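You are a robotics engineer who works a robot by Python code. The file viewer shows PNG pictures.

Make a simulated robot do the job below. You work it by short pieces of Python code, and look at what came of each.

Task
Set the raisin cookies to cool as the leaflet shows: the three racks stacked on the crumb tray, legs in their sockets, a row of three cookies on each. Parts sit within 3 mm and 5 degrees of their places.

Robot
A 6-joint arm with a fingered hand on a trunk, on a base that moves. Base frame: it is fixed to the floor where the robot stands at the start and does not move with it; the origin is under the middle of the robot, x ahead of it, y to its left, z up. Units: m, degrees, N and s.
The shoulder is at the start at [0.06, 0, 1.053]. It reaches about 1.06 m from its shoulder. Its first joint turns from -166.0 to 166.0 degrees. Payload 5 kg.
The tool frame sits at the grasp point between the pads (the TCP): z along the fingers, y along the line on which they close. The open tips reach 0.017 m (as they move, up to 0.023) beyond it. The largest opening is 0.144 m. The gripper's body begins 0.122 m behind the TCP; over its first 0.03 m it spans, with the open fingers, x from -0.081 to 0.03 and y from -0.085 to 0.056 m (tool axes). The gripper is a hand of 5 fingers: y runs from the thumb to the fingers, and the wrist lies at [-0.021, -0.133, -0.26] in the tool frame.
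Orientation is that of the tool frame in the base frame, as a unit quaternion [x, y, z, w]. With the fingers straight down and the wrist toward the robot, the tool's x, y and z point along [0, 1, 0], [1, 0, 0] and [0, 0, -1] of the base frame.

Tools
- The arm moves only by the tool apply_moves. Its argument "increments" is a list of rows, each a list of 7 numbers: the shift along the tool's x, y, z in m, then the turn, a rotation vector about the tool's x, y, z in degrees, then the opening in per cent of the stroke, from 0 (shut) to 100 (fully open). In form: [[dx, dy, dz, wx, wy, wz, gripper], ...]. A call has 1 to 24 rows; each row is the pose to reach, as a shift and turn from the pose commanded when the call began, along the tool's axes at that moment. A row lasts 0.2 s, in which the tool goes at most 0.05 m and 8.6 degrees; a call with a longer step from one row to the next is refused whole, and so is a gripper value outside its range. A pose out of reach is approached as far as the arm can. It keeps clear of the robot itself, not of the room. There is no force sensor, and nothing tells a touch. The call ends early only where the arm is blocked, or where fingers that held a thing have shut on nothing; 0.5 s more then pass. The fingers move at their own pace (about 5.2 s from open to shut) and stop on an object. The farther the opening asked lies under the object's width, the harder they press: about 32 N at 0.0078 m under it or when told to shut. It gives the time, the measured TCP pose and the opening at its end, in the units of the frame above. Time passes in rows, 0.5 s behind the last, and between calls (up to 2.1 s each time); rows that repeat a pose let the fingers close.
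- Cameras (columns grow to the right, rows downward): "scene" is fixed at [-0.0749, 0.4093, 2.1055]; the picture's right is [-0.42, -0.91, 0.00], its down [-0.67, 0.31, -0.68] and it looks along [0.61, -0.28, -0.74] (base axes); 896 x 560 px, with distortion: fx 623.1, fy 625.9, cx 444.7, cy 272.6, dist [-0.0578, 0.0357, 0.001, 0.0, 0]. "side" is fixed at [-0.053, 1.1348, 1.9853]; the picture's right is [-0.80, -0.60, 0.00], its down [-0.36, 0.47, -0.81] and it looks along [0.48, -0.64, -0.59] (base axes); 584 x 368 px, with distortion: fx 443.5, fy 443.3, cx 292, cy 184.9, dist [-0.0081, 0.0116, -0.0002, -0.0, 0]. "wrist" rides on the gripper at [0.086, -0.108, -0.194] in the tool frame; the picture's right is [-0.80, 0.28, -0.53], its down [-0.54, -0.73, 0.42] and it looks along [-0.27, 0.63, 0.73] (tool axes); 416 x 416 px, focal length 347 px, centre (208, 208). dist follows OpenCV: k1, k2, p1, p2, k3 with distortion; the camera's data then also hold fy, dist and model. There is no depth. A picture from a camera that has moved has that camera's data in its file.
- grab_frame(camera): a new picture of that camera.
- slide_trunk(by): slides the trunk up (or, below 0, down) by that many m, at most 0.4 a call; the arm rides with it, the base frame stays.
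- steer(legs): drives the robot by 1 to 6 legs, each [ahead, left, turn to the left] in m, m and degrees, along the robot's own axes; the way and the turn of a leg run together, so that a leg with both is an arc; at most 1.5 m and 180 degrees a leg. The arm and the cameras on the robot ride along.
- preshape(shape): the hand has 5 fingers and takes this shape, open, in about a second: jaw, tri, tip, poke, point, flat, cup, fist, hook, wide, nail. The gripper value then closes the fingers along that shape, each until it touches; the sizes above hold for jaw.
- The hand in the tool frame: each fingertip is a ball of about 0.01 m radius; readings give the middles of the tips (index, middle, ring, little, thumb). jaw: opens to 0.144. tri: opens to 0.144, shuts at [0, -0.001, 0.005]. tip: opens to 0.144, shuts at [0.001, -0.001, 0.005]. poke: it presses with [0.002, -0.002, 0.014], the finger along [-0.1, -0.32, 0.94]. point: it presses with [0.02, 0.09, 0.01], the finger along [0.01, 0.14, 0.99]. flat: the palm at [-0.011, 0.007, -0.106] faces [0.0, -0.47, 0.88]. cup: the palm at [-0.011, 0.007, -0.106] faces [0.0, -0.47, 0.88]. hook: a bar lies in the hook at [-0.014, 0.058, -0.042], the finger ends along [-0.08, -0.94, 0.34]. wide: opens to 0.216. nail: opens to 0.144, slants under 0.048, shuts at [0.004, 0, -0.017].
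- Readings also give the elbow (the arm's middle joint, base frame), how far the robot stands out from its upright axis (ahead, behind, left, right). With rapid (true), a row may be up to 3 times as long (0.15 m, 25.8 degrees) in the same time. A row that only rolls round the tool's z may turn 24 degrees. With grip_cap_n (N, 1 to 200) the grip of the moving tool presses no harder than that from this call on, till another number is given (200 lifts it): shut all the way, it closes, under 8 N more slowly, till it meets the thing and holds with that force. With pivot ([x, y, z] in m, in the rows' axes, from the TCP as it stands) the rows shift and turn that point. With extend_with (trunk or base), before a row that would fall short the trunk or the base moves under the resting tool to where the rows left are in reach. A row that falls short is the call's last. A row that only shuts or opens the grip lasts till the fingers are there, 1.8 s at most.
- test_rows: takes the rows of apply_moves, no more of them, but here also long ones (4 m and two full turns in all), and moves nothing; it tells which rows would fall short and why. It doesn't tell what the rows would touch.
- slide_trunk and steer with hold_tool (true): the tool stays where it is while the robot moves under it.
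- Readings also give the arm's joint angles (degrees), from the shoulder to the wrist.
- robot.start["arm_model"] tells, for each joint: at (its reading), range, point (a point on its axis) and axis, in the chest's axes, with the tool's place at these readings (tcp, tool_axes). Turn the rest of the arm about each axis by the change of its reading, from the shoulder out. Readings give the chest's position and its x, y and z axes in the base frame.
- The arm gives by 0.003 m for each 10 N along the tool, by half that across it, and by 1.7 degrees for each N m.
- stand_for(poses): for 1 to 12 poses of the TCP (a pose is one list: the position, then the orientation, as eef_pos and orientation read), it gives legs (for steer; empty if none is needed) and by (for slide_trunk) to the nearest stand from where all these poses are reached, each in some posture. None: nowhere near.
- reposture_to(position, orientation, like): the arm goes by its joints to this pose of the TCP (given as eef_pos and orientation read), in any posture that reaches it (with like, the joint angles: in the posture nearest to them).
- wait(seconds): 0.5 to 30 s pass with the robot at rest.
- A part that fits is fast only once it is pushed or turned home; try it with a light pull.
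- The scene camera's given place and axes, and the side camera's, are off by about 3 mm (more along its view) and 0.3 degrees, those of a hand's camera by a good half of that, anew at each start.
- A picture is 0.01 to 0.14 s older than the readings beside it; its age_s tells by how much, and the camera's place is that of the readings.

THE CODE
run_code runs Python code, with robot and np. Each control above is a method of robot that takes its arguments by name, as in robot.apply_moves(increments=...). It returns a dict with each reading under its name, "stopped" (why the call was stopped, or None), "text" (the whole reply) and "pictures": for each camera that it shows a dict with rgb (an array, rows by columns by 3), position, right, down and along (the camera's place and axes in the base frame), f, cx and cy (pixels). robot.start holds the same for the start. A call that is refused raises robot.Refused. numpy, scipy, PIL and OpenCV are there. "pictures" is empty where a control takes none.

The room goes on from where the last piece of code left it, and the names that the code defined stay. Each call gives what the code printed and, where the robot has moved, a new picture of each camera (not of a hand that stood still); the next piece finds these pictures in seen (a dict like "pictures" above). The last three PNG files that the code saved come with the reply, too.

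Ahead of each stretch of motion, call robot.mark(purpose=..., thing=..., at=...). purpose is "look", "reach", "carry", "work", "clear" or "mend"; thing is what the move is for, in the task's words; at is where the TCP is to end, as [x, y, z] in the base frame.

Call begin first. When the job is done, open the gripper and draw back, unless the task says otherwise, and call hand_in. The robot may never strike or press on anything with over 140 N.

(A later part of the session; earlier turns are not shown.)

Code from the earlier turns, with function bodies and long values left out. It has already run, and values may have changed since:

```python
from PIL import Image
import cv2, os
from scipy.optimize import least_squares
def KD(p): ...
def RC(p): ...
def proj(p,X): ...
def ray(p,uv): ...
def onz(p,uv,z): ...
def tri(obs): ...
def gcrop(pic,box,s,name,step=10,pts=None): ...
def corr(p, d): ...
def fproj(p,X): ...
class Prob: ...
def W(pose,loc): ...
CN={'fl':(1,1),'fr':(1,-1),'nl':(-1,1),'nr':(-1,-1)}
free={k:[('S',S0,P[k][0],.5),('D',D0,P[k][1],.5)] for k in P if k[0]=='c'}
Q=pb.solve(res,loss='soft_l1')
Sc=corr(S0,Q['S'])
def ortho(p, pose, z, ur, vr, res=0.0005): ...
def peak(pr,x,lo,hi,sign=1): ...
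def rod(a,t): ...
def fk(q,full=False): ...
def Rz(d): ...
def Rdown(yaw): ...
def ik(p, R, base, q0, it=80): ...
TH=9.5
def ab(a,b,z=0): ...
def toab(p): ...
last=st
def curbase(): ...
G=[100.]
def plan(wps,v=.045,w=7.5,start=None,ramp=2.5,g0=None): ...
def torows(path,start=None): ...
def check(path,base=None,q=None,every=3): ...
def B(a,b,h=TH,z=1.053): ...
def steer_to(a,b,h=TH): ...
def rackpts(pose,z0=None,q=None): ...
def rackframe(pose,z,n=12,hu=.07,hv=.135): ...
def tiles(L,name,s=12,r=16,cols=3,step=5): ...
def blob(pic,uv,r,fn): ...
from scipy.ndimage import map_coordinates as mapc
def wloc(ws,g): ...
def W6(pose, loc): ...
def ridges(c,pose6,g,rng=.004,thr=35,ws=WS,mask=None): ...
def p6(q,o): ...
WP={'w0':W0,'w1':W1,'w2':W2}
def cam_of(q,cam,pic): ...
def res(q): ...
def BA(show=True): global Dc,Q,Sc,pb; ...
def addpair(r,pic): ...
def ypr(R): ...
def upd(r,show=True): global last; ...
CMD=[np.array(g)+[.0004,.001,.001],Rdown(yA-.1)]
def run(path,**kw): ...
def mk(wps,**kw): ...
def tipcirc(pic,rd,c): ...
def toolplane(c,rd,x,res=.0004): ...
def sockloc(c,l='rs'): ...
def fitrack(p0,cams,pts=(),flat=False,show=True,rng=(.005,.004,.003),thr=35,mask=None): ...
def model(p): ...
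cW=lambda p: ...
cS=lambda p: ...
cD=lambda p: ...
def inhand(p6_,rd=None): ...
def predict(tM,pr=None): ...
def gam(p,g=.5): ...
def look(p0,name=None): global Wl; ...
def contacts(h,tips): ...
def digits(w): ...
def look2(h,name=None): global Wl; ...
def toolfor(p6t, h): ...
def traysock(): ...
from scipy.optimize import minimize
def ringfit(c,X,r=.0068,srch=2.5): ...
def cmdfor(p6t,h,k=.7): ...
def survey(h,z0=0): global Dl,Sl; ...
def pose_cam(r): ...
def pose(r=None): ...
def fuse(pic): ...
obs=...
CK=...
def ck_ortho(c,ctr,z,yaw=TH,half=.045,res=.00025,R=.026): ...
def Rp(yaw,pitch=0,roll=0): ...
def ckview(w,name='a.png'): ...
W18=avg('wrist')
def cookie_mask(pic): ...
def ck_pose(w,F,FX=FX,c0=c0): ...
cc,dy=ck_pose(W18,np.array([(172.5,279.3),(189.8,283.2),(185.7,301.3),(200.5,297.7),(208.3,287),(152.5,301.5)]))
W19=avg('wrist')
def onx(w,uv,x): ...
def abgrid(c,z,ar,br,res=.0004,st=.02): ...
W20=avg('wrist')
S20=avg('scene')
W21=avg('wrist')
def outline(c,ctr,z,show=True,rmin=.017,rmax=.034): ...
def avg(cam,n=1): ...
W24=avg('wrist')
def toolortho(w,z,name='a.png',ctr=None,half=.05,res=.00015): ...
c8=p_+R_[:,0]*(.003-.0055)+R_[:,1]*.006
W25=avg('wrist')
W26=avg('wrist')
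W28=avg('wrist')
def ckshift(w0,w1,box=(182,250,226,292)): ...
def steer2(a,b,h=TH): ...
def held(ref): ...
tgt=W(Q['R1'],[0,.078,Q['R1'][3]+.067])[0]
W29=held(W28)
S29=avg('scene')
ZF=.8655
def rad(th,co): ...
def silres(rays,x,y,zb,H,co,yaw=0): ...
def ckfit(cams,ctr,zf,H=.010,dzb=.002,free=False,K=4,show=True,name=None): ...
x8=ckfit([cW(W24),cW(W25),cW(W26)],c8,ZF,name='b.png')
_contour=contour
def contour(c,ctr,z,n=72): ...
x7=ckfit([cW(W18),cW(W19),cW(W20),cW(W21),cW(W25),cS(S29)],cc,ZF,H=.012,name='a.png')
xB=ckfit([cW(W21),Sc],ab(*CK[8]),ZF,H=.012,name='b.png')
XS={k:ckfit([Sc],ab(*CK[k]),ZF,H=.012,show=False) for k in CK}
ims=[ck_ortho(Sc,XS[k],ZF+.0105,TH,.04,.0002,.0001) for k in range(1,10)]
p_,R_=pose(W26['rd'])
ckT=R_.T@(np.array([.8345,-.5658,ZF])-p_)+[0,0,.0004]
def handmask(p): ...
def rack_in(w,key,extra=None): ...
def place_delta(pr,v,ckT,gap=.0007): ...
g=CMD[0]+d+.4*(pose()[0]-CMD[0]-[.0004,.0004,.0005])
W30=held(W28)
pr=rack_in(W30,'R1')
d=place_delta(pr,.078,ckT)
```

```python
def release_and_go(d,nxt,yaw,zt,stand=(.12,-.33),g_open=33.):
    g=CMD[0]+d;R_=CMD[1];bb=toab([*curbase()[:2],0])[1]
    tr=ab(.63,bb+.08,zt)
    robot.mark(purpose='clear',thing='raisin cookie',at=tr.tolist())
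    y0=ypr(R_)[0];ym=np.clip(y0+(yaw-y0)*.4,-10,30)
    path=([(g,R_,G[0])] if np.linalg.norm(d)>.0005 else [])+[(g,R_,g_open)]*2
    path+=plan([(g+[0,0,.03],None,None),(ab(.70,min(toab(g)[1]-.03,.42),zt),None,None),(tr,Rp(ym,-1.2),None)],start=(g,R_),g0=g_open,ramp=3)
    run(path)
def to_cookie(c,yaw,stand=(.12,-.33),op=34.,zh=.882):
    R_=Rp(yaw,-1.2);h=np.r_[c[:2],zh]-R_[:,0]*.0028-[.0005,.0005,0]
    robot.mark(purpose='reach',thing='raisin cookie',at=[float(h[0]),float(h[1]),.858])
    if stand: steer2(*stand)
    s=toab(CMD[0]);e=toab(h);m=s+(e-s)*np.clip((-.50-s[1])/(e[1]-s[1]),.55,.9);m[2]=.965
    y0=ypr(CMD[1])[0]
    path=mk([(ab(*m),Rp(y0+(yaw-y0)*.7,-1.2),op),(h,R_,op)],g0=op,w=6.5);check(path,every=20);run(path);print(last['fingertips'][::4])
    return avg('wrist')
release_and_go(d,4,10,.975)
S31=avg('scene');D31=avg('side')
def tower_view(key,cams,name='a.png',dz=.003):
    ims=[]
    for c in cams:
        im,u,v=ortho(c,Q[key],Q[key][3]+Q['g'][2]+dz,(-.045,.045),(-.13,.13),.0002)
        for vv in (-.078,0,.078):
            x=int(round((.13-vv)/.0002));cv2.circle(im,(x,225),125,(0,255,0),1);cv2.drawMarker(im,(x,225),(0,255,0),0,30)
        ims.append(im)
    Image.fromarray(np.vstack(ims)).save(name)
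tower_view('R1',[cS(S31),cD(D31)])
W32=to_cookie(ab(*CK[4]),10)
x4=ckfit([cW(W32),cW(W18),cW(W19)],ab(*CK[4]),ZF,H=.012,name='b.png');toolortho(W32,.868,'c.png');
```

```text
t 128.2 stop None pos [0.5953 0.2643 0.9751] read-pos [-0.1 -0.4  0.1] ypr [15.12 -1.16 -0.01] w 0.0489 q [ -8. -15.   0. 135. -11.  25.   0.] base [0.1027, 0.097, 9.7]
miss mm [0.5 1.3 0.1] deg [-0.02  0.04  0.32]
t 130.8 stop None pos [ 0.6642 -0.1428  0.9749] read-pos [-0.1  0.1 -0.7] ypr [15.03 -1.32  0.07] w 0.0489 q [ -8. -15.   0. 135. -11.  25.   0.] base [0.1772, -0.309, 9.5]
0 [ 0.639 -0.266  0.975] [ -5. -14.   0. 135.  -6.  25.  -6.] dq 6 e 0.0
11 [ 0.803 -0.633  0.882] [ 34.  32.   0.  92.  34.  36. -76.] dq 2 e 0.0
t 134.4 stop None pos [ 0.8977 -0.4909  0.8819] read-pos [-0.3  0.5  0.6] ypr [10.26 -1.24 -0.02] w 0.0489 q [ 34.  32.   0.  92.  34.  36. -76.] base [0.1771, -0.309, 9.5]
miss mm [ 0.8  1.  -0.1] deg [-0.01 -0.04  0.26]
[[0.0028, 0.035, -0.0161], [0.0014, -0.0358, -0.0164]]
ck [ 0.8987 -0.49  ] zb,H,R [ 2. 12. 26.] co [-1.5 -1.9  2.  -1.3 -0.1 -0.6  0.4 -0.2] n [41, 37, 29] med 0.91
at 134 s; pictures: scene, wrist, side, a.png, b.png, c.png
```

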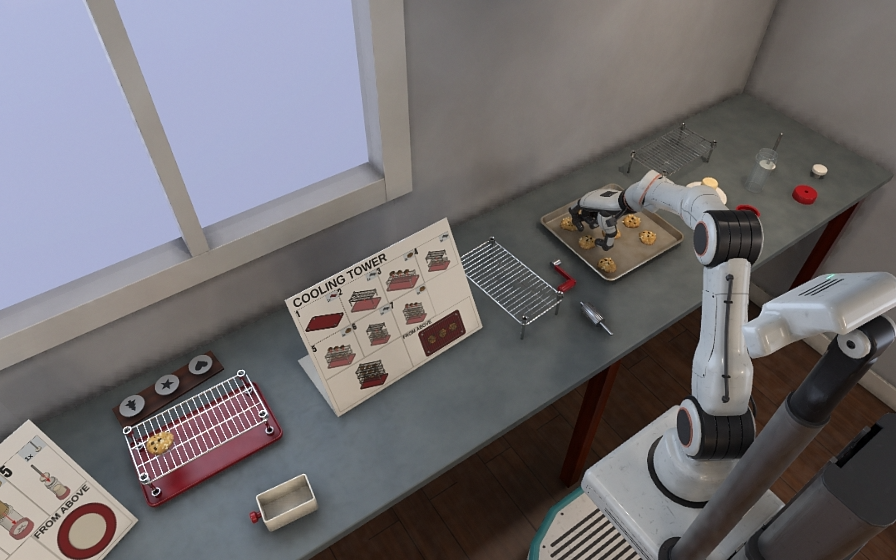

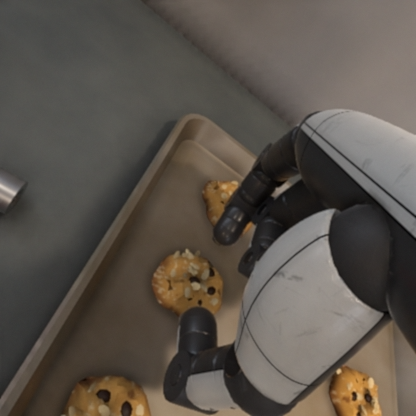

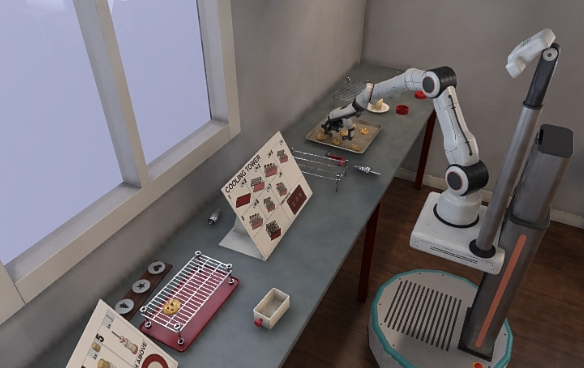

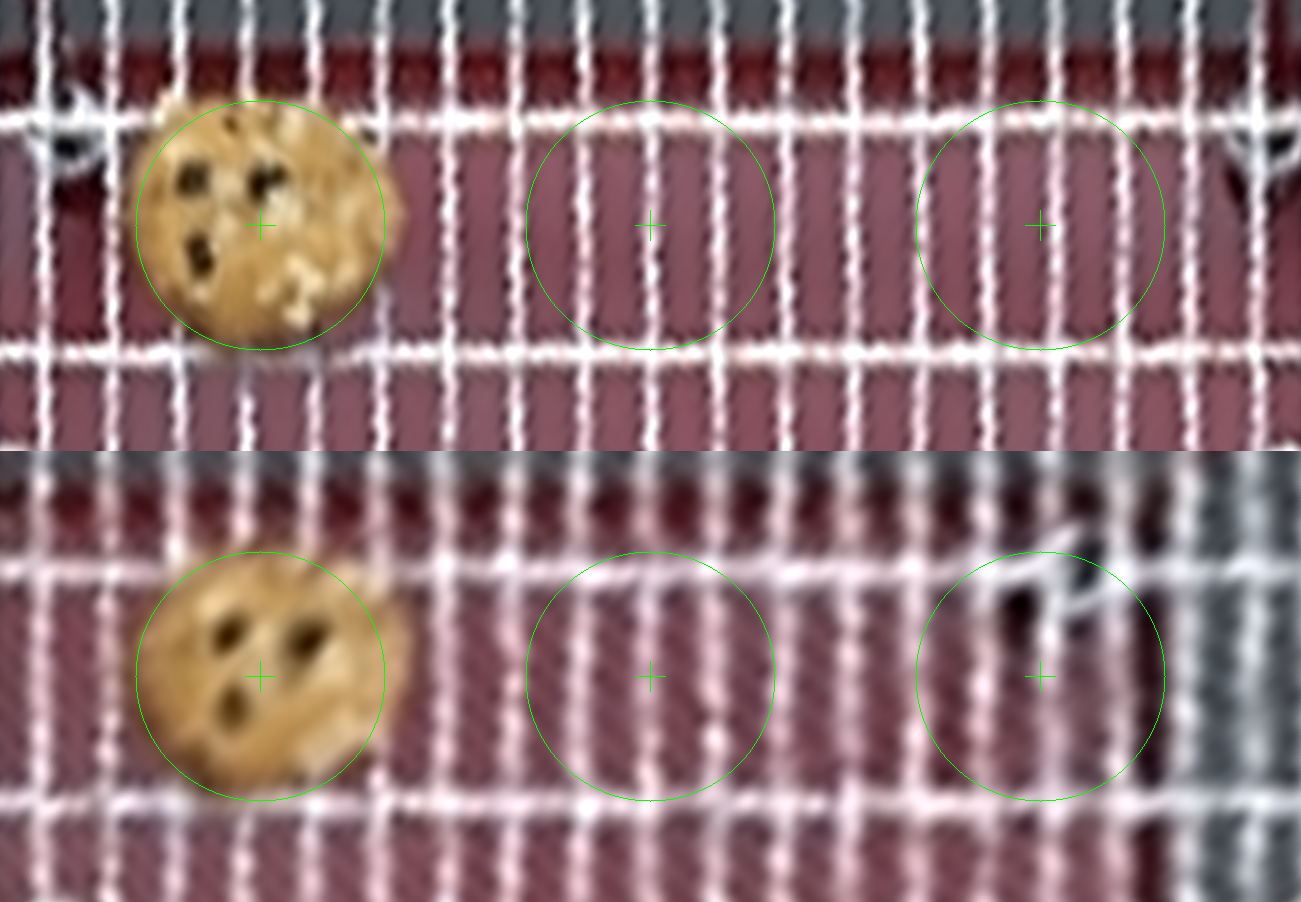

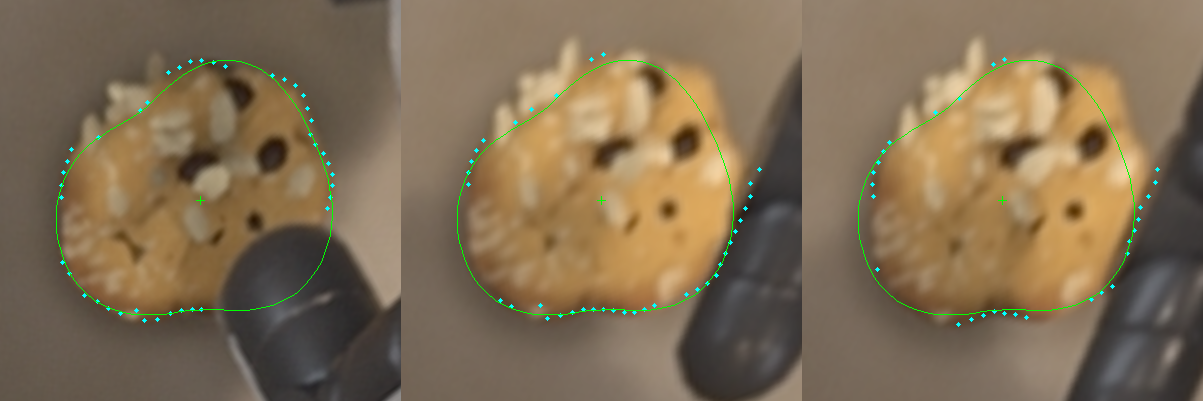

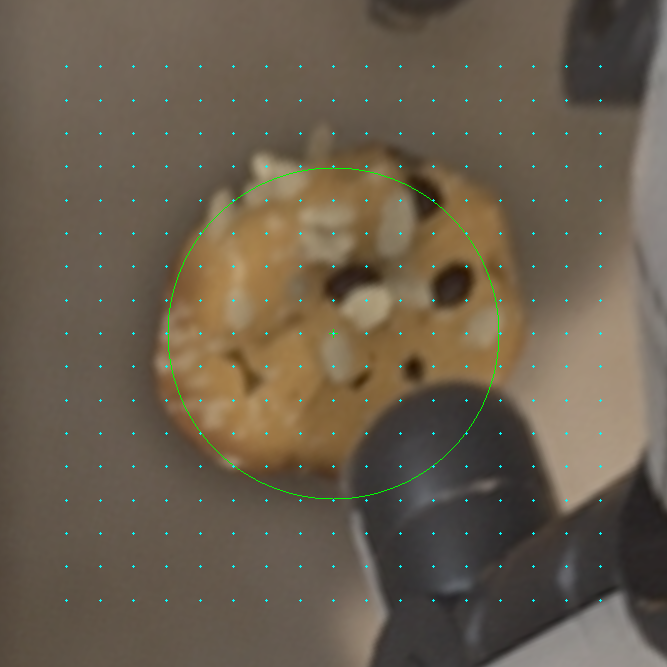

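```python
_g=np.arange(-.022,.0221,.001);GU,GV=[a.ravel() for a in np.meshgrid(_g,_g)];_m=np.hypot(GU,GV)<.0215;GU,GV=GU[_m],GV[_m];GZ=.002+.010*np.sqrt(1-(np.hypot(GU,GV)/.026)**2)
def cktex(c,x,zf,sig):
    key='hp%.2f'%sig
    if key not in c:
        L=np.log(c['flt'][...,0]+25);c[key]=cv2.GaussianBlur(L,(0,0),sig) if sig>.3 else L
    X=W(x,np.c_[GU,GV,GZ+zf]);uv=fproj(c,X);return mapc(c[key],uv.T[::-1],order=1,mode='nearest'),uv
def ckvis(c,uv):
    keep=(uv.min(1)>1)&(uv[:,0]<c['flt'].shape[1]-2)&(uv[:,1]<c['flt'].shape[0]-2)
    if 'rd' in c:
        p,R=pose(c['rd']);T=np.array(c['rd']['fingertips']);C,d=ray(c,uv)
        for X,r in [(T[0],.010),(T[4],.0132),(T[4]+[0,-.012,-.007],.013),(T[0]+[0,.012,-.008],.010)]: keep&=np.linalg.norm(np.cross(d,p+R@X-C),axis=1)>r
    return keep
TM={'A':[],'B':[]}
def addtm(t,c,x,zf):
    v,uv=cktex(c,x,zf,.8);TM[t].append((v,ckvis(c,uv)))
def ncc(a,b,m):
    A=np.c_[np.ones(m.sum()),GU[m],GV[m]];P=np.linalg.pinv(A);a=a[m]-A@(P@a[m]);b=b[m]-A@(P@b[m]);return a@b/np.sqrt((a@a)*(b@b))
def ckloc(c,ctr,zf,types='AB',show=True,yaw0=None,srch=.004):
    sig=.8 if c['f']<400 else .1;vis=ckvis(c,cktex(c,[ctr[0],ctr[1],0],zf,sig)[1]);best=[]
    for yaw in (np.radians(np.arange(0,360,10)) if yaw0 is None else yaw0+np.radians([-10,0,10])):
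        vis=ckvis(c,cktex(c,[ctr[0],ctr[1],yaw],zf,sig)[1])
        for dx in np.arange(-srch,srch+1e-6,.002):
            for dy in np.arange(-srch,srch+1e-6,.002):
                x=[ctr[0]+dx,ctr[1]+dy,yaw];v=cktex(c,x,zf,sig)[0]
                for t in types: best.append((ncc(v,TM[t][0][0],vis&TM[t][0][1]),t,x))
    best.sort(key=lambda b:-b[0]);out=[]
    for s0,t,x in best[:4]:
        for rep in range(2):
            vis=ckvis(c,cktex(c,x,zf,sig)[1])
            def f(x):
                v=cktex(c,x,zf,sig)[0];return -np.mean([ncc(v,tv,vis&tm) for tv,tm in TM[t]])
            r=minimize(f,x,method='Nelder-Mead',options=dict(initial_simplex=np.array(x)+np.r_[np.zeros((1,3)),np.diag([.001,.001,.07])],xatol=3e-5,fatol=1e-4));x=r.x
        out.append((-r.fun,t,r.x))
    s,t,x=max(out,key=lambda b:b[0])
    if show: print('cookie',t,'ncc',round(s,2),x[:2],'yaw',round((np.degrees(x[2])+180)%360-180,1))
    return t,x
addtm('A',cW(W19),[.8007,-.4883,0],ZF)
for w in (W18,W20,W21,W25): ckloc(cW(w),x7,ZF,'A')
ckloc(cS(S29),x7,ZF,'A')
addtm('A',cW(W20),ckloc(cW(W20),x7,ZF,'A',show=False)[1]*.5+.5*np.array([.8007,-.4883,0]) if False else [.8007,-.4883,0],ZF)
addtm('B',cW(W25),[.8345,-.5658,np.radians(-35)],ZF)
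for w in (W24,W26): ckloc(cW(w),x8,ZF)
ZD=lambda key:Q[key][3]+Q['g'][2]
def racklocal(x,p): return ((np.array(x[:2])-p[:2])@Rz(np.degrees(p[2]))[:2,:2]*1e3).round(1)
t,x=ckloc(cS(S31),tgt,ZD('R1'));print(racklocal(x,Q['R1']))
CKP={}
for k in CK: print(k,end=' ');CKP[k]=ckloc(Sc,ab(*CK[k]),ZF)
t,x=ckloc(cW(W32),ab(*CK[4]),ZF)
```

```text
cookie A ncc 0.98 [ 0.8016 -0.4873] yaw -0.4
cookie A ncc 0.79 [ 0.8006 -0.4852] yaw -4.1
cookie A ncc 0.77 [ 0.7996 -0.4851] yaw -4.9
cookie A ncc 0.74 [ 0.8003 -0.4844] yaw -5.2
cookie A ncc 0.77 [ 0.8011 -0.4881] yaw 0.3
cookie B ncc 0.94 [ 0.8343 -0.566 ] yaw -34.9
cookie B ncc 0.97 [ 0.8338 -0.565 ] yaw -35.4
cookie B ncc 0.83 [0.72   0.6899] yaw -77.8
[ 1.9 79.4]
7 cookie A ncc 0.63 [ 0.8077 -0.489 ] yaw -4.0
8 cookie B ncc 0.67 [ 0.8298 -0.5783] yaw -42.9
9 cookie A ncc 0.62 [ 0.8422 -0.6589] yaw -36.3
4 cookie A ncc 0.68 [ 0.8991 -0.4902] yaw -66.1
5 cookie B ncc 0.74 [ 0.9052 -0.5752] yaw -144.6
6 cookie B ncc 0.69 [ 0.9171 -0.6591] yaw -60.2
1 cookie A ncc 0.63 [ 0.9832 -0.4844] yaw -116.3
2 cookie A ncc 0.62 [ 1.0023 -0.5522] yaw -100.2
3 cookie B ncc 0.68 [ 1.0075 -0.6438] yaw -89.3
cookie A ncc 0.73 [ 0.8999 -0.4884] yaw -66.7
at 134 s; pictures: none, as the robot has not moved
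```

```python
def dark(w,uv,r):
    return blob(w,uv,r,lambda c:np.clip((c[:,0].min()+np.percentile(c[:,0],85))/2-c[:,0],0,None)+1e-9)
for nm,u19,r in (('r2',(200.5,270.7),5.5),('dot',(211.7,285.7),3.5)):
    X=onz(cW(W19),u19,.8755);L=[]
    for w in (W18,W19,W20,W21,W24,W25):
        u0=fproj(cW(w),X+(np.array([0,.0022,0]) if w not in (W18,W19) and False else 0))[0] if False else fproj(cW(w),X+([0,.0022,0] if ypr(pose(w['rd'])[1])[0]>30 else [0,0,0]))[0]
        u=dark(w,u0,r);L.append(('W',w,u,.3));print(nm,u.round(1),(u-u0).round(1))
    if nm=='r2': L.append(('S',S29,dark(S29,fproj(Sc,X)[0],1.6),.2))
    free[nm]=L;Q[nm]=X
for k in [k for k in free if k[0]=='c']: free.pop(k);Q.pop(k)
# c4's raisins: W18, W19, W32
for nm,u19,r in (('r24',(223.3,181.3),4.5),('dot4',(218.7,191.5),3)):
    X=onz(cW(W19),u19,.8755);free[nm]=[('W',w,dark(w,fproj(cW(w),X)[0],r+(1 if w is W32 else 0)),.3) for w in (W18,W19,W32)];Q[nm]=X
    if nm=='r24': free[nm].append(('S',S29,dark(S29,fproj(Sc,X)[0],1.6),.2))
for k,w in dict(w18=W18,w19=W19,w20=W20,w21=W21,w24=W24,w25=W25,w32=W32,w29=W29).items(): WP[k]=w;w['key']=k;Q[k]=np.zeros(6)
obs.append(('W',W29,'R1','fl','rs',ringfit(cW(W29),W6(p6(Q,'R1'),sockloc('fl'))[0])[0],.2))
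obs.append(('W',W29,'R1','nl','rs',(90.3,316.5),.4))
Qold=dict(Q);BA()
for k in free: print(k,Q[k])
```

```text
r2 [189.7 283.3] [-0.9 -1.5]
r2 [200.6 270.7] [0.1 0. ]
r2 [219.8 283.3] [0.1 0.3]
r2 [166.6 173.3] [-1.  -0.3]
r2 [170.2 174.1] [-0.5 -0.7]
r2 [170.6 165.2] [-0.3 -0.9]
dot [200.5 297.7] [-0.9 -1.5]
dot [211.6 285.7] [-0.1  0. ]
dot [211.8 299.3] [-0.2  0.3]
dot [157.5 183.6] [-1.2 -0.4]
dot [161.1 184.7] [-0.6 -0.7]
dot [161.  175.9] [-0.4 -1.1]
S [ 0.0007 -0.0003 -0.0032 -0.0032  0.0001 -0.0015] [0.0015 0.002  0.0013 0.0013 0.0009 0.0007]
D [ 0.0001 -0.0021  0.0018  0.001   0.0007  0.001 ] [0.0022 0.0025 0.0018 0.0014 0.0013 0.0016]
W [-0.0004  0.0003  0.0004 -0.001  -0.0005 -0.0017] [0.001  0.0008 0.0012 0.0011 0.0011 0.0009]
T [0.7304 0.6109 0.1612] [0.001  0.0006 0.0014]
A [0.5787 0.2268 0.1237] [0.0008 0.0006 0.0009]
B [ 0.8231 -0.1829 -1.3221] [0.0009 0.0007 0.0016]
C [ 1.0837 -0.9301  0.2198] [0.0014 0.0017 0.0042]
h [0.0609 0.1259] [0.0001 0.0001]
z [0.8631 0.019  0.0803] [0.0016 0.0008 0.0006]
g [0.0232 0.0135 0.0666] [0.0001 0.     0.0006]
w0 [ 0.0001 -0.0001 -0.     -0.0003 -0.0002 -0.0002] [0.0004 0.0004 0.0004 0.0008 0.0008 0.0009]
w1 [-0.0001  0.0001 -0.      0.0006  0.      0.0001] [0.0004 0.0004 0.0004 0.0008 0.0007 0.0008]
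w2 [-0.0002 -0.0008  0.0005 -0.0004  0.0002  0.0002] [0.0003 0.0004 0.0004 0.0009 0.0008 0.0008]
R1 [0.7307 0.6109 0.16   0.871 ] [0.0009 0.0006 0.0009 0.0016]
A3 [0.582  0.2278 0.1243] [0.0009 0.0008 0.0016]
A4 [ 0.59    0.2065 -0.1074] [0.0009 0.0007 0.0017]
w3 [-0.0002 -0.      0.0002  0.0001 -0.      0.0001] [0.0004 0.0004 0.0004 0.0009 0.0009 0.0009]
w4 [ 0.0001 -0.      0.0004  0.0004 -0.0005 -0.    ] [0.0003 0.0003 0.0004 0.0008 0.0009 0.0008]
w11 [-0.0001 -0.0004 -0.0001 -0.0004  0.0002 -0.0001] [0.0004 0.0004 0.0004 0.001  0.0008 0.0009]
w12 [ 0.0002 -0.     -0.0002 -0.0003  0.0004 -0.0002] [0.0003 0.0003 0.0004 0.0009 0.0009 0.0008]
w14 [ 0.     -0.0003 -0.0005 -0.0003 -0.0001 -0.0001] [0.0003 0.0004 0.0005 0.0008 0.0008 0.0009]
w18 [-0.      0.0005 -0.0001  0.0002  0.      0.    ] [0.0003 0.0005 0.0004 0.0009 0.0008 0.0009]
w19 [-0.0005 -0.0004  0.0001 -0.0002  0.0002 -0.    ] [0.0004 0.0005 0.0004 0.0009 0.0009 0.0009]
w20 [-0.      0.0001 -0.      0.0001  0.     -0.    ] [0.0003 0.0003 0.0004 0.0008 0.0008 0.0009]
w21 [ 0.0004  0.      0.      0.0001 -0.0002 -0.    ] [0.0004 0.0003 0.0004 0.0008 0.0009 0.0009]
w24 [ 0.0001  0.0003  0.      0.0002 -0.0001  0.    ] [0.0003 0.0004 0.0004 0.0009 0.0008 0.0009]
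w25 [-0.      0.0004  0.      0.0002  0.      0.    ] [0.0003 0.0004 0.0004 0.0009 0.0008 0.0009]
w32 [ 0.0007  0.0004 -0.0001  0.0002 -0.0003  0.0001] [0.0008 0.0004 0.0004 0.0009 0.0009 0.0009]
w29 [-0.0003  0.0001 -0.0002  0.      0.0001 -0.    ] [0.0003 0.0003 0.0004 0.0008 0.0008 0.0008]
rms 0.44522189600653966
r2 [ 0.8129 -0.4912  0.8763]
dot [ 0.8047 -0.5018  0.8762]
r24 [ 0.9024 -0.5028  0.8753]
dot4 [ 0.8894 -0.4994  0.8752]
at 134 s; pictures: none, as the robot has not moved
```

```python
def cktex(c,x,zf,sig):
    key='hq%.2f'%sig
    if key not in c:
        r=c['flt'][...,0];L=np.log(np.minimum(r,cv2.medianBlur(c['rgb'][...,0].copy(),21 if c['f']<400 else 7))+25).astype(np.float32);c[key]=cv2.GaussianBlur(L,(0,0),sig) if sig>.3 else L
    X=W(x,np.c_[GU,GV,GZ+.0007+zf]);uv=fproj(c,X);return mapc(c[key],uv.T[::-1],order=1,mode='nearest'),uv
cK=lambda w:cam_of(Q,'W',w)
x7=ckfit([cK(w) for w in (W18,W19,W20,W21,W25)],cc,ZF,H=.012)
TM={'A':[],'B':[]}
for w in (W19,W20): addtm('A',cK(w),[*x7[:2],0],ZF)
addtm('B',corr(W25,Qold['W']),[.8345,-.5660,np.radians(-35)],ZF)
for w in (W18,W19,W20,W21,W25): ckloc(cK(w),x7,ZF,'A',yaw0=0)
t,x=ckloc(cS(S31),tgt,ZD('R1'));print(racklocal(x,Q['R1']))
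t,x=ckloc(cW(W32),ab(*CK[4]),ZF)
def pinch(x,zc=.8555,cap=5,lift=.012):
    global Wg,Wh
    p,R=pose();g=CMD[0]+np.r_[np.array(x[:2])-(p+R[:,0]*.0028)[:2],0];g[2]=zc;g[:2]+=.5*((p-CMD[0])[:2]-[.0011,.0013])
    path=mk([(g+[0,0,.014],None,None),(g,None,None)],v=.010)+[(g,CMD[1],G[0])]+[(g,CMD[1],18.)]*3
    run(path,grip_cap_n=cap);p,R=pose();print('tips z',(p+np.array(last['fingertips'])[[0,4]]@R.T)[:,2],last['fingertips'][::4])
    Wg=avg('wrist')
def testlift(dest,lift=.012):
    global Wh
    robot.mark(purpose='carry',thing='raisin cookie',at=[float(v) for v in dest])
    run(mk([(CMD[0]+[0,0,lift],None,None)],v=.007));Wh=avg('wrist');d=ckshift(Wg,Wh)
    Image.fromarray(np.hstack([gcrop(gam(w,.75),(160,200,270,340),5,None) for w in (Wg,Wh)])).save('a.png');return d
dest=lambda key,v:W(Q[key],[0,v,ZD(key)-.007])[0]
pinch(x);tg,xg=ckloc(cW(Wg),x,ZF,t,yaw0=x[2]);testlift(dest('R1',0));
```

```text
ck [ 0.8007 -0.4891] zb,H,R [ 2.  12.  25.9] co [ 1.6  0.2 -1.3 -0.1 -0.3  0.3  0.4 -0.6] n [47, 39, 42, 64, 67] med 0.8
cookie A ncc 0.87 [ 0.8009 -0.4893] yaw 1.5
cookie A ncc 0.89 [ 0.8007 -0.4894] yaw 1.8
cookie A ncc 0.89 [ 0.8006 -0.4888] yaw -1.6
cookie A ncc 0.83 [ 0.8004 -0.4888] yaw -2.8
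cookie A ncc 0.81 [ 0.8004 -0.4888] yaw -2.9
cookie B ncc 0.88 [0.7198 0.6891] yaw -78.3
[ 1.7 79. ]
cookie A ncc 0.84 [ 0.8987 -0.4893] yaw -67.8
t 137.0 stop None pos [ 0.8995 -0.4933  0.8575] read-pos [ 0.1  0.8 -0.4] ypr [10.25 -1.38 -0.05] w 0.0426 q [ 34.  34.   0.  92.  38.  34. -80.] base [0.1772, -0.309, 9.5]
miss mm [ 1.2 -0.1  2. ] deg [-0.02 -0.18  0.25]
tips z [0.8745 0.8747] [[0.0031, 0.031, -0.0162], [0.0024, -0.033, -0.018]]
cookie A ncc 0.82 [ 0.8977 -0.4899] yaw -67.9
t 138.0 stop None pos [ 0.8994 -0.4921  0.8668] read-pos [ 0.4 -1.1 -0.4] ypr [10.28 -1.25 -0.04] w 0.0421 q [ 34.  33.   0.  92.  36.  34. -78.] base [0.1771, -0.309, 9.5]
miss mm [ 1.2  1.1 -0.7] deg [-0.03 -0.06  0.28]
shift px [-0.51 -0.2 ] rot 0.2 cc 0.978
at 138 s; pictures: scene, wrist, side, a.png
```

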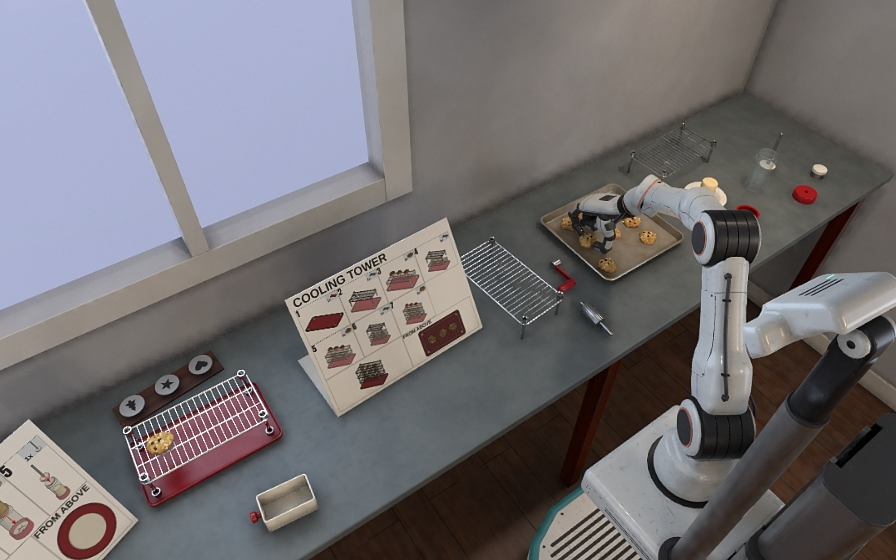

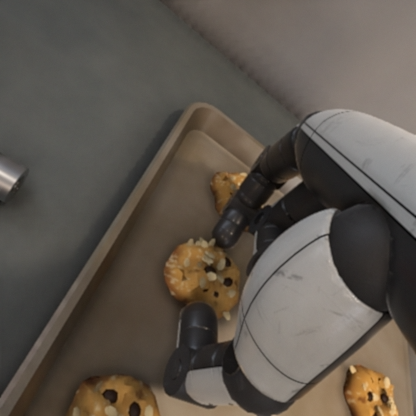

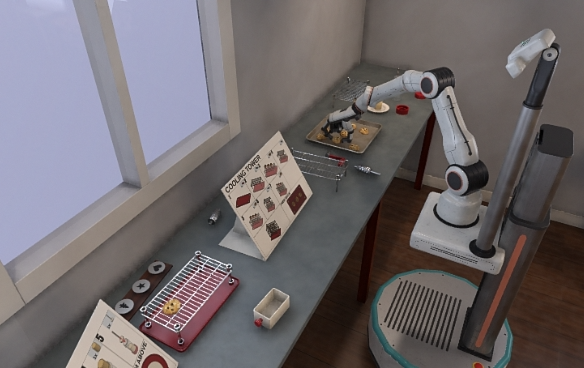

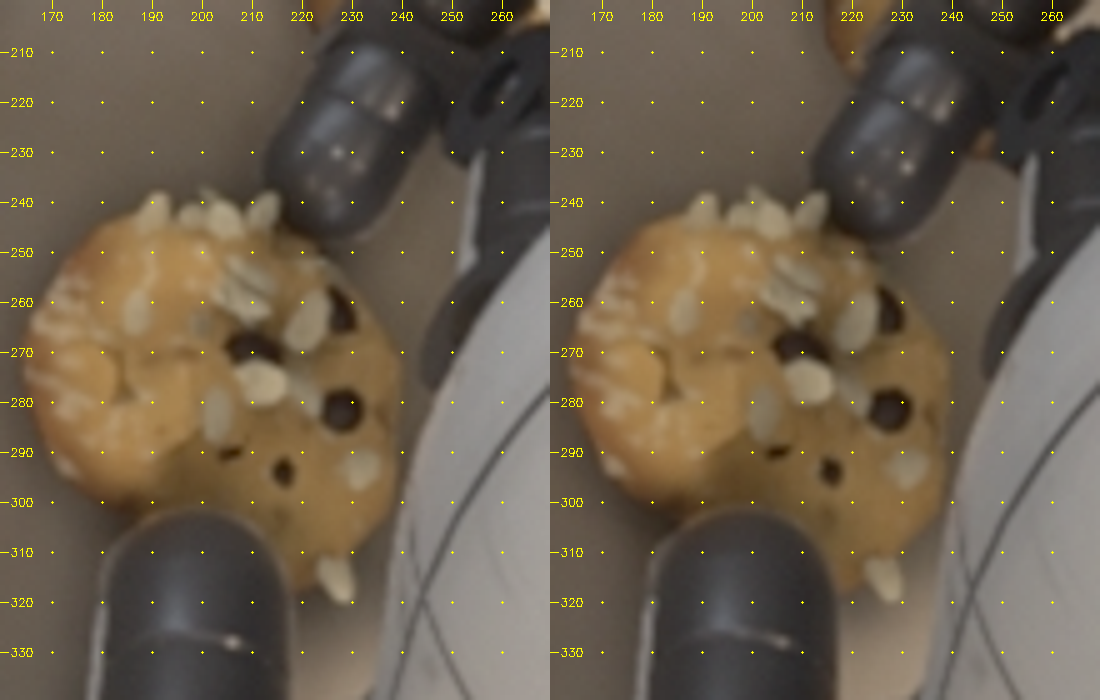

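```python
def intool(w,x):
    p,R=pose(w['rd']);t=R.T@(np.r_[x[:2],ZF]-p)+[0,0,.0003];print('in tool',(t*1e3).round(1));return t
def carry(key,v,zt,stand=(.12,.08),yaw=18):
    s=toab(CMD[0]);y0=ypr(CMD[1])[0];bb=toab([*curbase()[:2],0])[1];ba=toab([*curbase()[:2],0])[0]
    e=np.array([ba+.51,min(bb+.12,-.21),zt]);m=s+(e-s)*np.clip((-.53-s[1])/(e[1]-s[1]),.2,.5);m[2]=min(zt,.985)-.01
    path=mk([(CMD[0]+[0,0,.035],None,None),(ab(*m),Rp(y0+(yaw-y0)*.4,-1.2),None),(ab(*e),Rp(yaw,-1.2),None)],v=.042,w=6,ramp=3)
    check(path,every=30);run(path);held(Wh)
    steer2(*stand);held(Wh)
    tg=dest(key,v)-Rp(yaw)@[ckT[0],ckT[1],0]+[-.0006,-.0008,.016];s=toab(CMD[0]);e=toab(tg)
    path=mk([(ab(.69,max(min(e[1]-.04,.44),s[1]+.03),zt),None,None),(tg,Rp(yaw,-1.2),None)],v=.042,ramp=3)
    check(path,every=30);run(path);return held(Wh)
def lower(w,key,v,others):
    pr=rack_in(w,key,others)
    for o in others:
        u=fproj(cW(w),W6(pr,[0,o,.075]))[0]
        if u.min()>25:
            t,x=ckloc(cW(w),W6(pr,[0,o,0])[0],pr[3]+Q['g'][2]);print('   placed cookie at',racklocal(x,pr))
    d=place_delta(pr,v,ckT);g=CMD[0]+d+.4*(pose()[0]-CMD[0]-[.0005,.0012,.0018])
    run(mk([(g+[0,0,.007],None,None),(g,None,None)],v=.008))
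    w2=held(Wh);pr=rack_in(w2,key,others);return place_delta(pr,v,ckT),w2,pr
ckT=intool(Wg,xg)
w=carry('R1',0,.975);W33=w
d,w2,pr=lower(w,'R1',0,[.078])
```

```text
in tool [ 3.7 -1.  -7.7]
0 [ 0.805 -0.635  0.881] [ 34.  32.   0.  92.  34.  35. -76.] dq 2 e 0.0
14 [ 0.63  -0.213  0.975] [-14. -14.   0. 134. -15.  25.   6.] dq 4 e 0.0
t 141.7 stop None pos [ 0.6565 -0.106   0.9755] read-pos [-0.4 -0.2 -0. ] ypr [17.87 -1.2   0.08] w 0.0421 q [-14. -14.   0. 134. -15.  26.   6.] base [0.1771, -0.309, 9.5]
miss mm [-0.2  0.6  0.5] deg [ 0.07  0.03 -0.13]
shift px [0.46 0.58] rot -1.1 cc 0.928
t 144.3 stop None pos [0.5887 0.2996 0.9761] read-pos [ 0.1 -0.3  0.2] ypr [18.06 -1.15  0.11] w 0.0417 q [-14. -14.   0. 134. -15.  26.   6.] base [0.1077, 0.0949, 9.8]
shift px [-0.58  0.86] rot 0.2 cc 0.921
0 [0.632 0.212 0.976] [-16. -13.   0. 133. -18.  26.  10.] dq 4 e 0.0
11 [0.822 0.478 0.947] [-35.  34.   0.  79. -39.  41.  34.] dq 2 e 0.0
t 147.7 stop None pos [0.732  0.6066 0.9466] read-pos [0.5 0.7 0.8] ypr [18.06 -1.22  0.22] w 0.0417 q [-35.  33.   0.  79. -39.  41.  34.] base [0.1077, 0.0949, 9.8]
miss mm [-0.1 -0.3 -0.1] deg [0.22 0.05 0.07]
shift px [-0.59  1.02] rot -0.3 cc 0.956
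ring fl 139 [-0.4  0.1]
pose [0.7297 0.611  0.8717] deg [ 9.19  0.02 -0.  ] n [55] med 0.2 pts [-2.7 -4.3] sd [0.0002 0.0001 0.0008 0.0002 0.0011 0.001 ]
cookie B ncc 0.88 [0.7185 0.6892] yaw -78.6
   placed cookie at [ 1.4 78.9]
delta mm [ -0.1   1.2 -15.2] miss [-0.1 -0.3 -0.1]
t 149.0 stop None pos [0.7328 0.6062 0.9315] read-pos [ 0.3 -0.   0.3] ypr [18.07 -1.2   0.22] w 0.0414 q [-35.  34.   0.  80. -39.  39.  36.] base [0.1077, 0.0949, 9.8]
miss mm [ 1.  -1.3  0.9] deg [0.21 0.07 0.08]
shift px [0.19 0.97] rot -0.8 cc 0.95
ring fl 135 [0.6 1.6]
pose [0.7301 0.6101 0.8712] deg [ 9.2   0.03 -0.  ] n [52] med 0.17 pts [-2.7 -6.5] sd [0.0002 0.0001 0.0008 0.0002 0.0011 0.001 ]
delta mm [-0.5  0.8 -0.7] miss [ 1.  -1.3  0.9]
at 149 s; pictures: scene, wrist, side
```

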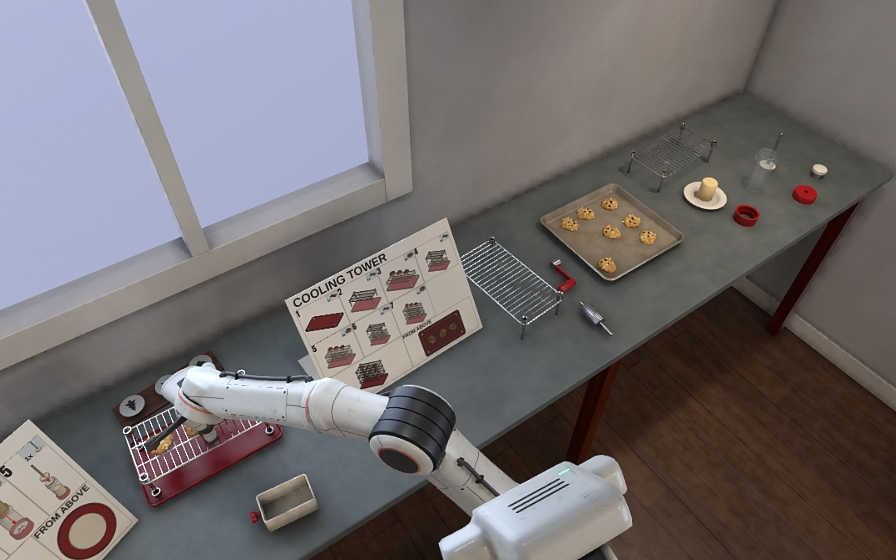

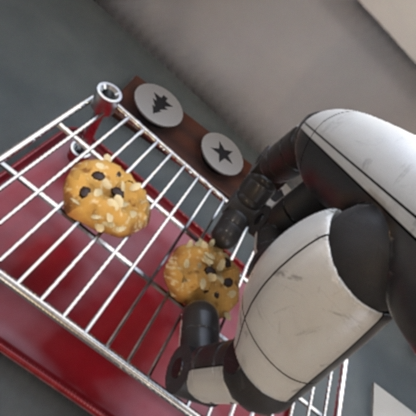

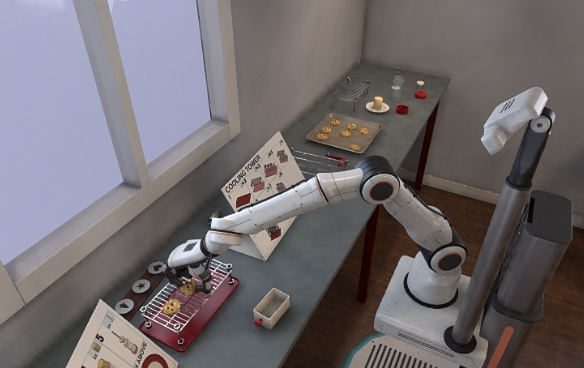

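```python
pr33=rack_in(W33,'R1',[.078])
for ww,pp in ((W33,pr33),(w2,pr)):
    zf=pp[3]+Q['g'][2]
    xs=ckfit([cW(ww)],W6(pp,[0,.078,0])[0],zf,H=.012,name='b.png');print('outline',racklocal(xs,pp))
    print('pattern',racklocal(ckloc(cW(ww),xs,zf,'B')[1],pp))
print('held',racklocal(ckloc(cW(w2),W6(pr,[0,0,0])[0],zf+.0012,'A')[1],pr))
def tower_view(key,cams,name='a.png',dz=.003):
    ims=[]
    for c in cams:
        pp=p6(Q,key)
        if isinstance(c,tuple): c,pp=c
        im,u,v=ortho(c,pp,pp[3]+Q['g'][2]+dz,(-.04,.04),(-.125,.125),.0002)
        for vv in (-.078,0,.078):
            x=int(round((.125-vv)/.0002));cv2.circle(im,(x,200),128,(0,255,0),1);cv2.drawMarker(im,(x,200),(0,255,0),0,30)
        ims.append(im)
    Image.fromarray(np.vstack(ims)).save(name)
tower_view('R1',[(cW(W33),pr33),(cW(w2),pr)])
```

```text
ring fl 139 [-0.4  0.1]
pose [0.7297 0.611  0.8717] deg [ 9.19  0.02 -0.  ] n [55] med 0.2 pts [-2.7 -4.3] sd [0.0002 0.0001 0.0008 0.0002 0.0011 0.001 ]
ck [0.7187 0.6886] zb,H,R [ 2.  12.  25.9] co [-1.7 -0.6 -0.7  0.6  0.2 -0.1 -0.   0.3] n [60] med 0.43
outline [ 1.5 78.3]
cookie B ncc 0.88 [0.7185 0.6892] yaw -78.6
pattern [ 1.4 78.9]
ck [0.7195 0.6877] zb,H,R [ 2.  12.  26.1] co [-1.6 -0.5 -0.6  0.8  0.3 -0.  -0.1  0.3] n [58] med 0.46
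outline [ 1.9 78.3]
cookie B ncc 0.89 [0.719  0.6883] yaw -78.3
pattern [ 1.5 79. ]
cookie A ncc 0.8 [0.7303 0.609 ] yaw -59.4
held [ 0.  -1.2]
at 149 s; pictures: b.png, a.png
```

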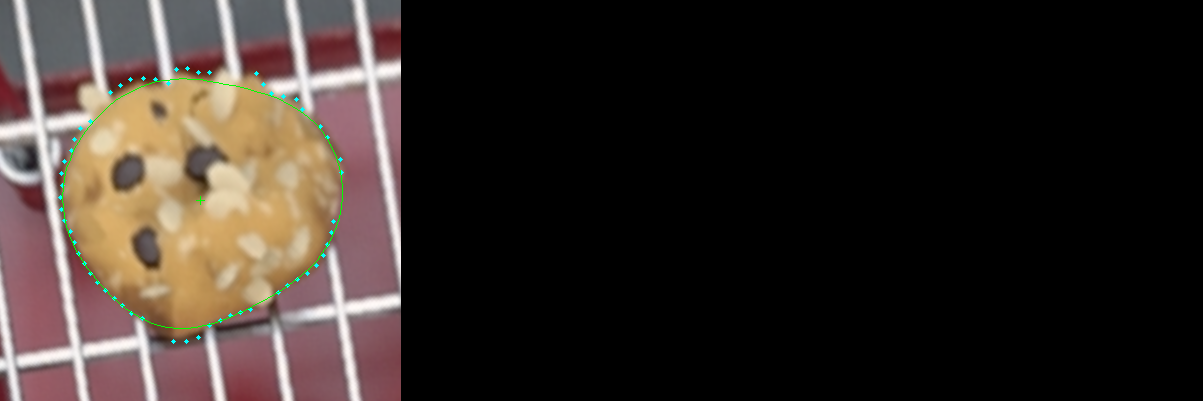

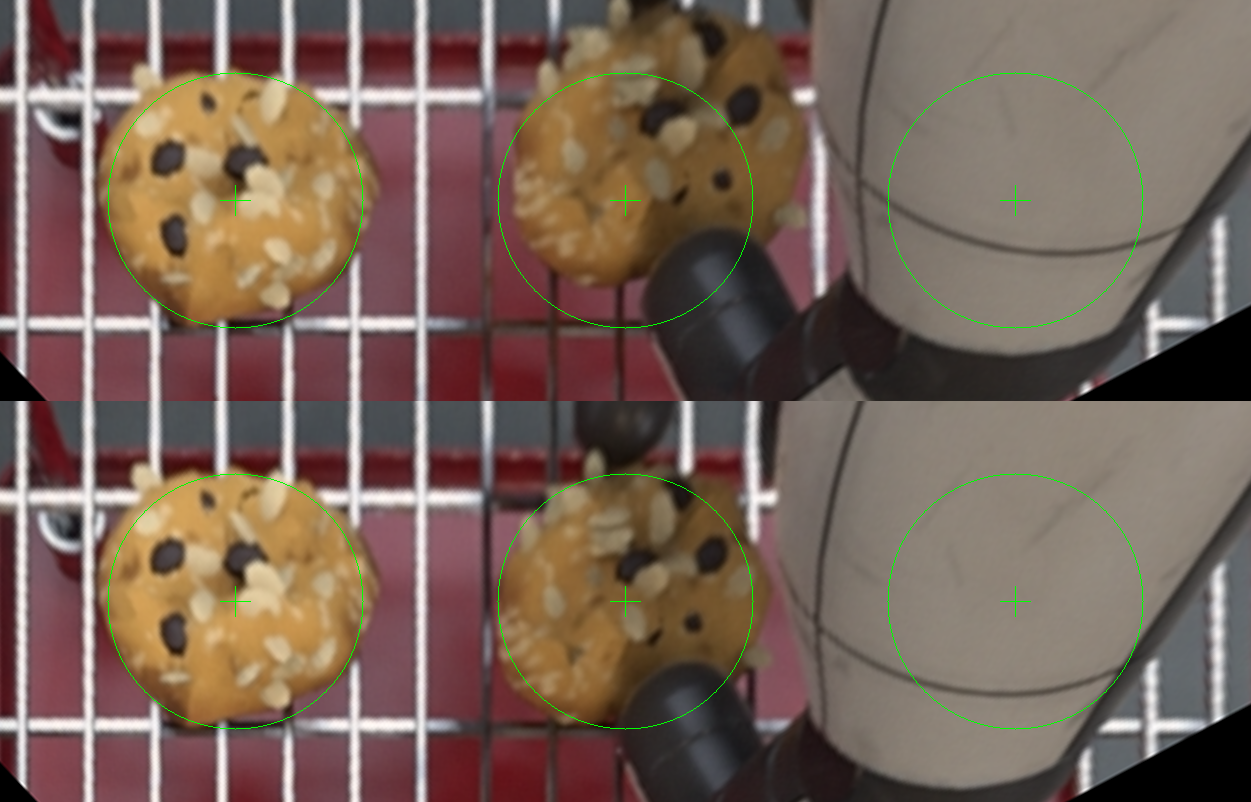

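```python
import inspect
print(d, G, CMD, curbase())
```

```text
[-0.0005  0.0008 -0.0007] [18.0] [array([0.7318, 0.6076, 0.9306]), array([[-0.309 ,  0.9508,  0.0199],
       [ 0.9511,  0.3089,  0.0065],
       [ 0.    ,  0.0209, -0.9998]])] [0.1056, 0.0971, np.float64(9.694985538711522), 1.0521]
at 149 s; pictures: none, as the robot has not moved
```

```python
release_and_go(d,'c9',55,.975)
S=avg('scene');D=avg('side')
for v in (.078,0):
    t,x=ckloc(cS(S),dest('R1',v),ZD('R1'));print(v,racklocal(x,Q['R1']))
tower_view('R1',[cS(S),cD(D)])
print(CK)
for st in (-.33,-.4,-.45,-.5):
    q,e=ik(ab(.72,-.788,.856),Rp(55,-1.2),B(.12,st),np.array(last['joint angles'],float));print(st,q.round(0),e)
```

```text
t 153.9 stop None pos [0.5958 0.2598 0.9732] read-pos [ 0.5 -0.3 -0.1] ypr [29.78 -1.42  0.11] w 0.0452 q [ -2. -14.   0. 134.  20.  29. -48.] base [0.1077, 0.0949, 9.8]
miss mm [ 0.6 -0.4 -1.8] deg [ 0.21 -0.13 -0.22]
cookie B ncc 0.89 [0.7198 0.6892] yaw -78.6
0.078 [ 1.7 79. ]
cookie A ncc 0.8 [0.7323 0.6105] yaw -59.3
0 [ 1.5 -0.7]
{7: (0.713, -0.614), 8: (0.72, -0.704), 9: (0.72, -0.788), 4: (0.804, -0.63), 5: (0.795, -0.715), 6: (0.793, -0.798), 1: (0.887, -0.638), 2: (0.894, -0.708), 3: (0.886, -0.799)}
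-0.33 [  51.   61.    0.   45.    9.   98. -135.] 3.057223561153242e-07
-0.4 [  48.   49.    0.   67.   16.   85. -134.] 2.275090657392719e-07
-0.45 [  45.   43.    0.   77.   20.   79. -132.] 5.1670539777787e-07
-0.5 [  41.   38.    0.   86.   24.   73. -131.] 2.772369116165261e-06
at 154 s; pictures: scene, wrist, side, a.png
```

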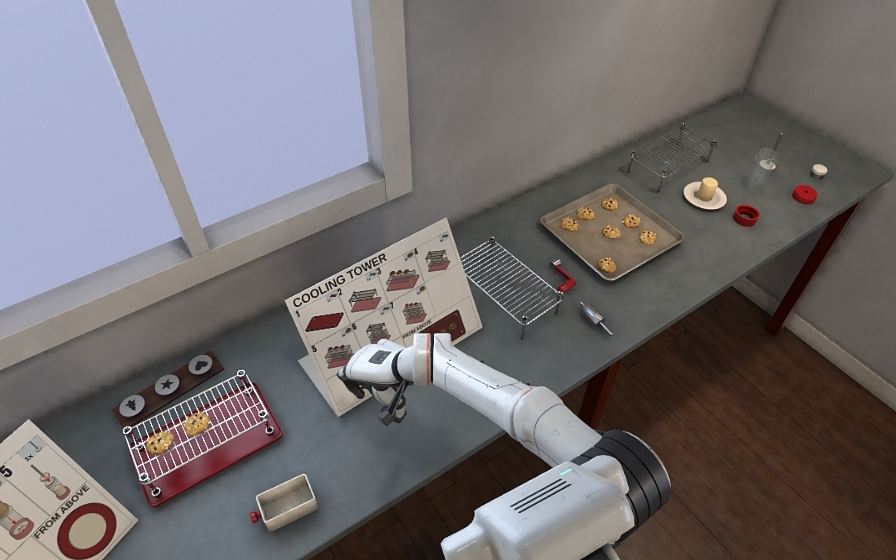

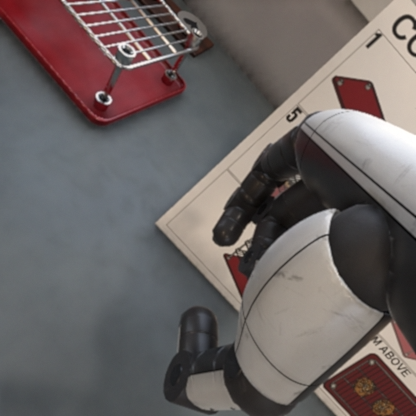

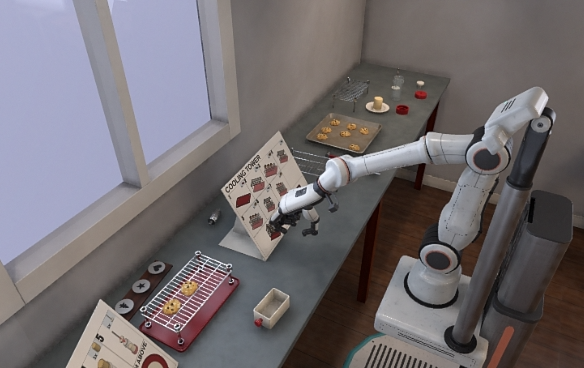

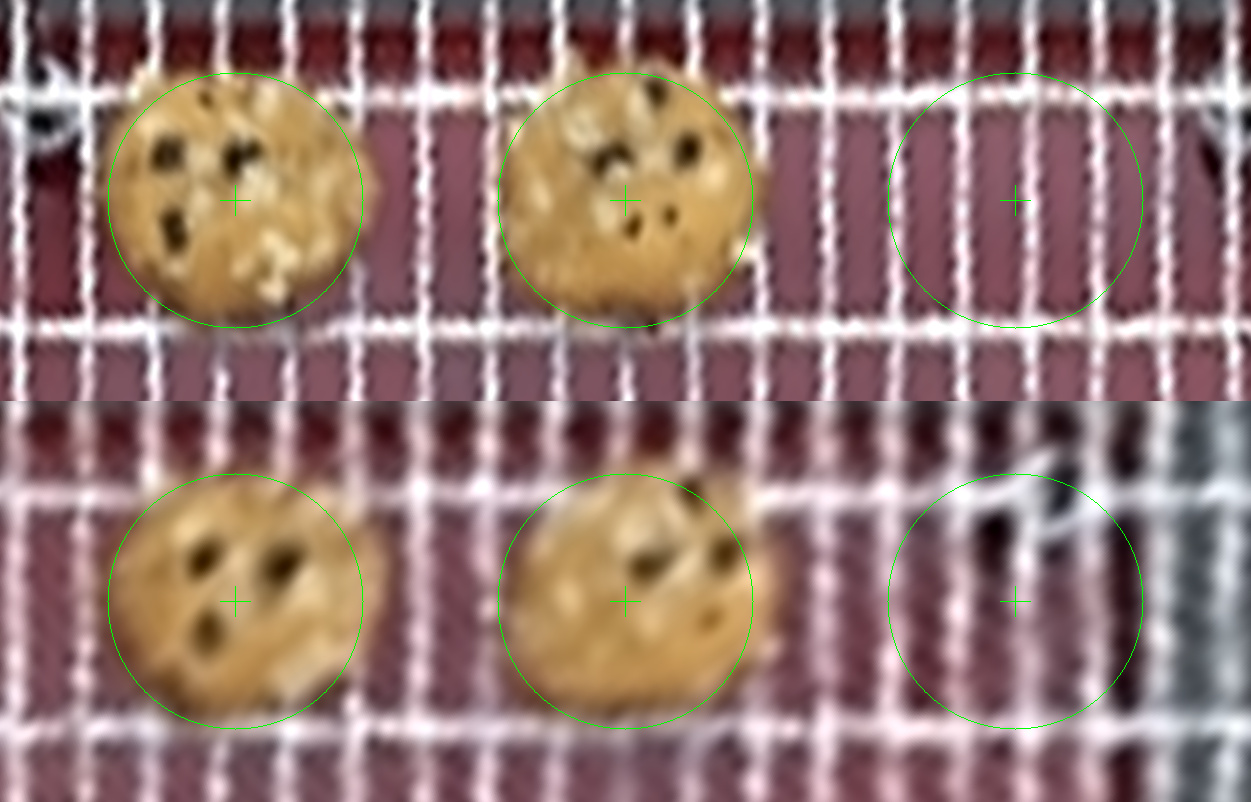

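```python
w=to_cookie(ab(*CK[9]),55,stand=(.12,-.40))
t,x=ckloc(cW(w),ab(*CK[9]),ZF)
p,R=pose();print('off',(x[:2]-(p+R[:,0]*.0028)[:2])*1e3, CKP[9])
gcrop(gam(w,.75),(110,150,330,370),4,'a.png')
```

```text
t 156.8 stop None pos [ 0.6749 -0.2104  0.9739] read-pos [-0.1  0.7  0.3] ypr [29.72 -1.41  0.23] w 0.0452 q [ -2. -14.   0. 134.  21.  29. -48.] base [0.1849, -0.3759, 9.8]
0 [ 0.634 -0.336  0.974] [  2. -13.   0. 133.  25.  32. -56.] dq 9 e 0.0
1 [ 0.641 -0.371  0.974] [  8. -10.   0. 131.  30.  37. -71.] dq 15 e 0.0
12 [ 0.721 -0.79   0.882] [  48.   48.    0.   64.   14.   89. -133.] dq 3 e 0.0
t 160.6 stop None pos [ 0.8425 -0.6602  0.8826] read-pos [-0.   0.4  0.8] ypr [54.83 -1.26  0.27] w 0.049 q [  48.   48.    0.   65.   14.   89. -132.] base [0.1849, -0.3759, 9.8]
miss mm [0.6 0.2 0.6] deg [ 0.2   0.19 -0.17]
[[0.0019, 0.035, -0.0146], [0.0023, -0.0361, -0.0176]]
cookie A ncc 0.83 [ 0.8417 -0.6572] yaw -39.4
off [1.4417 1.4589] ('A', array([ 0.8422, -0.6589,  5.6496]))
at 161 s; pictures: scene, wrist, side, a.png
```

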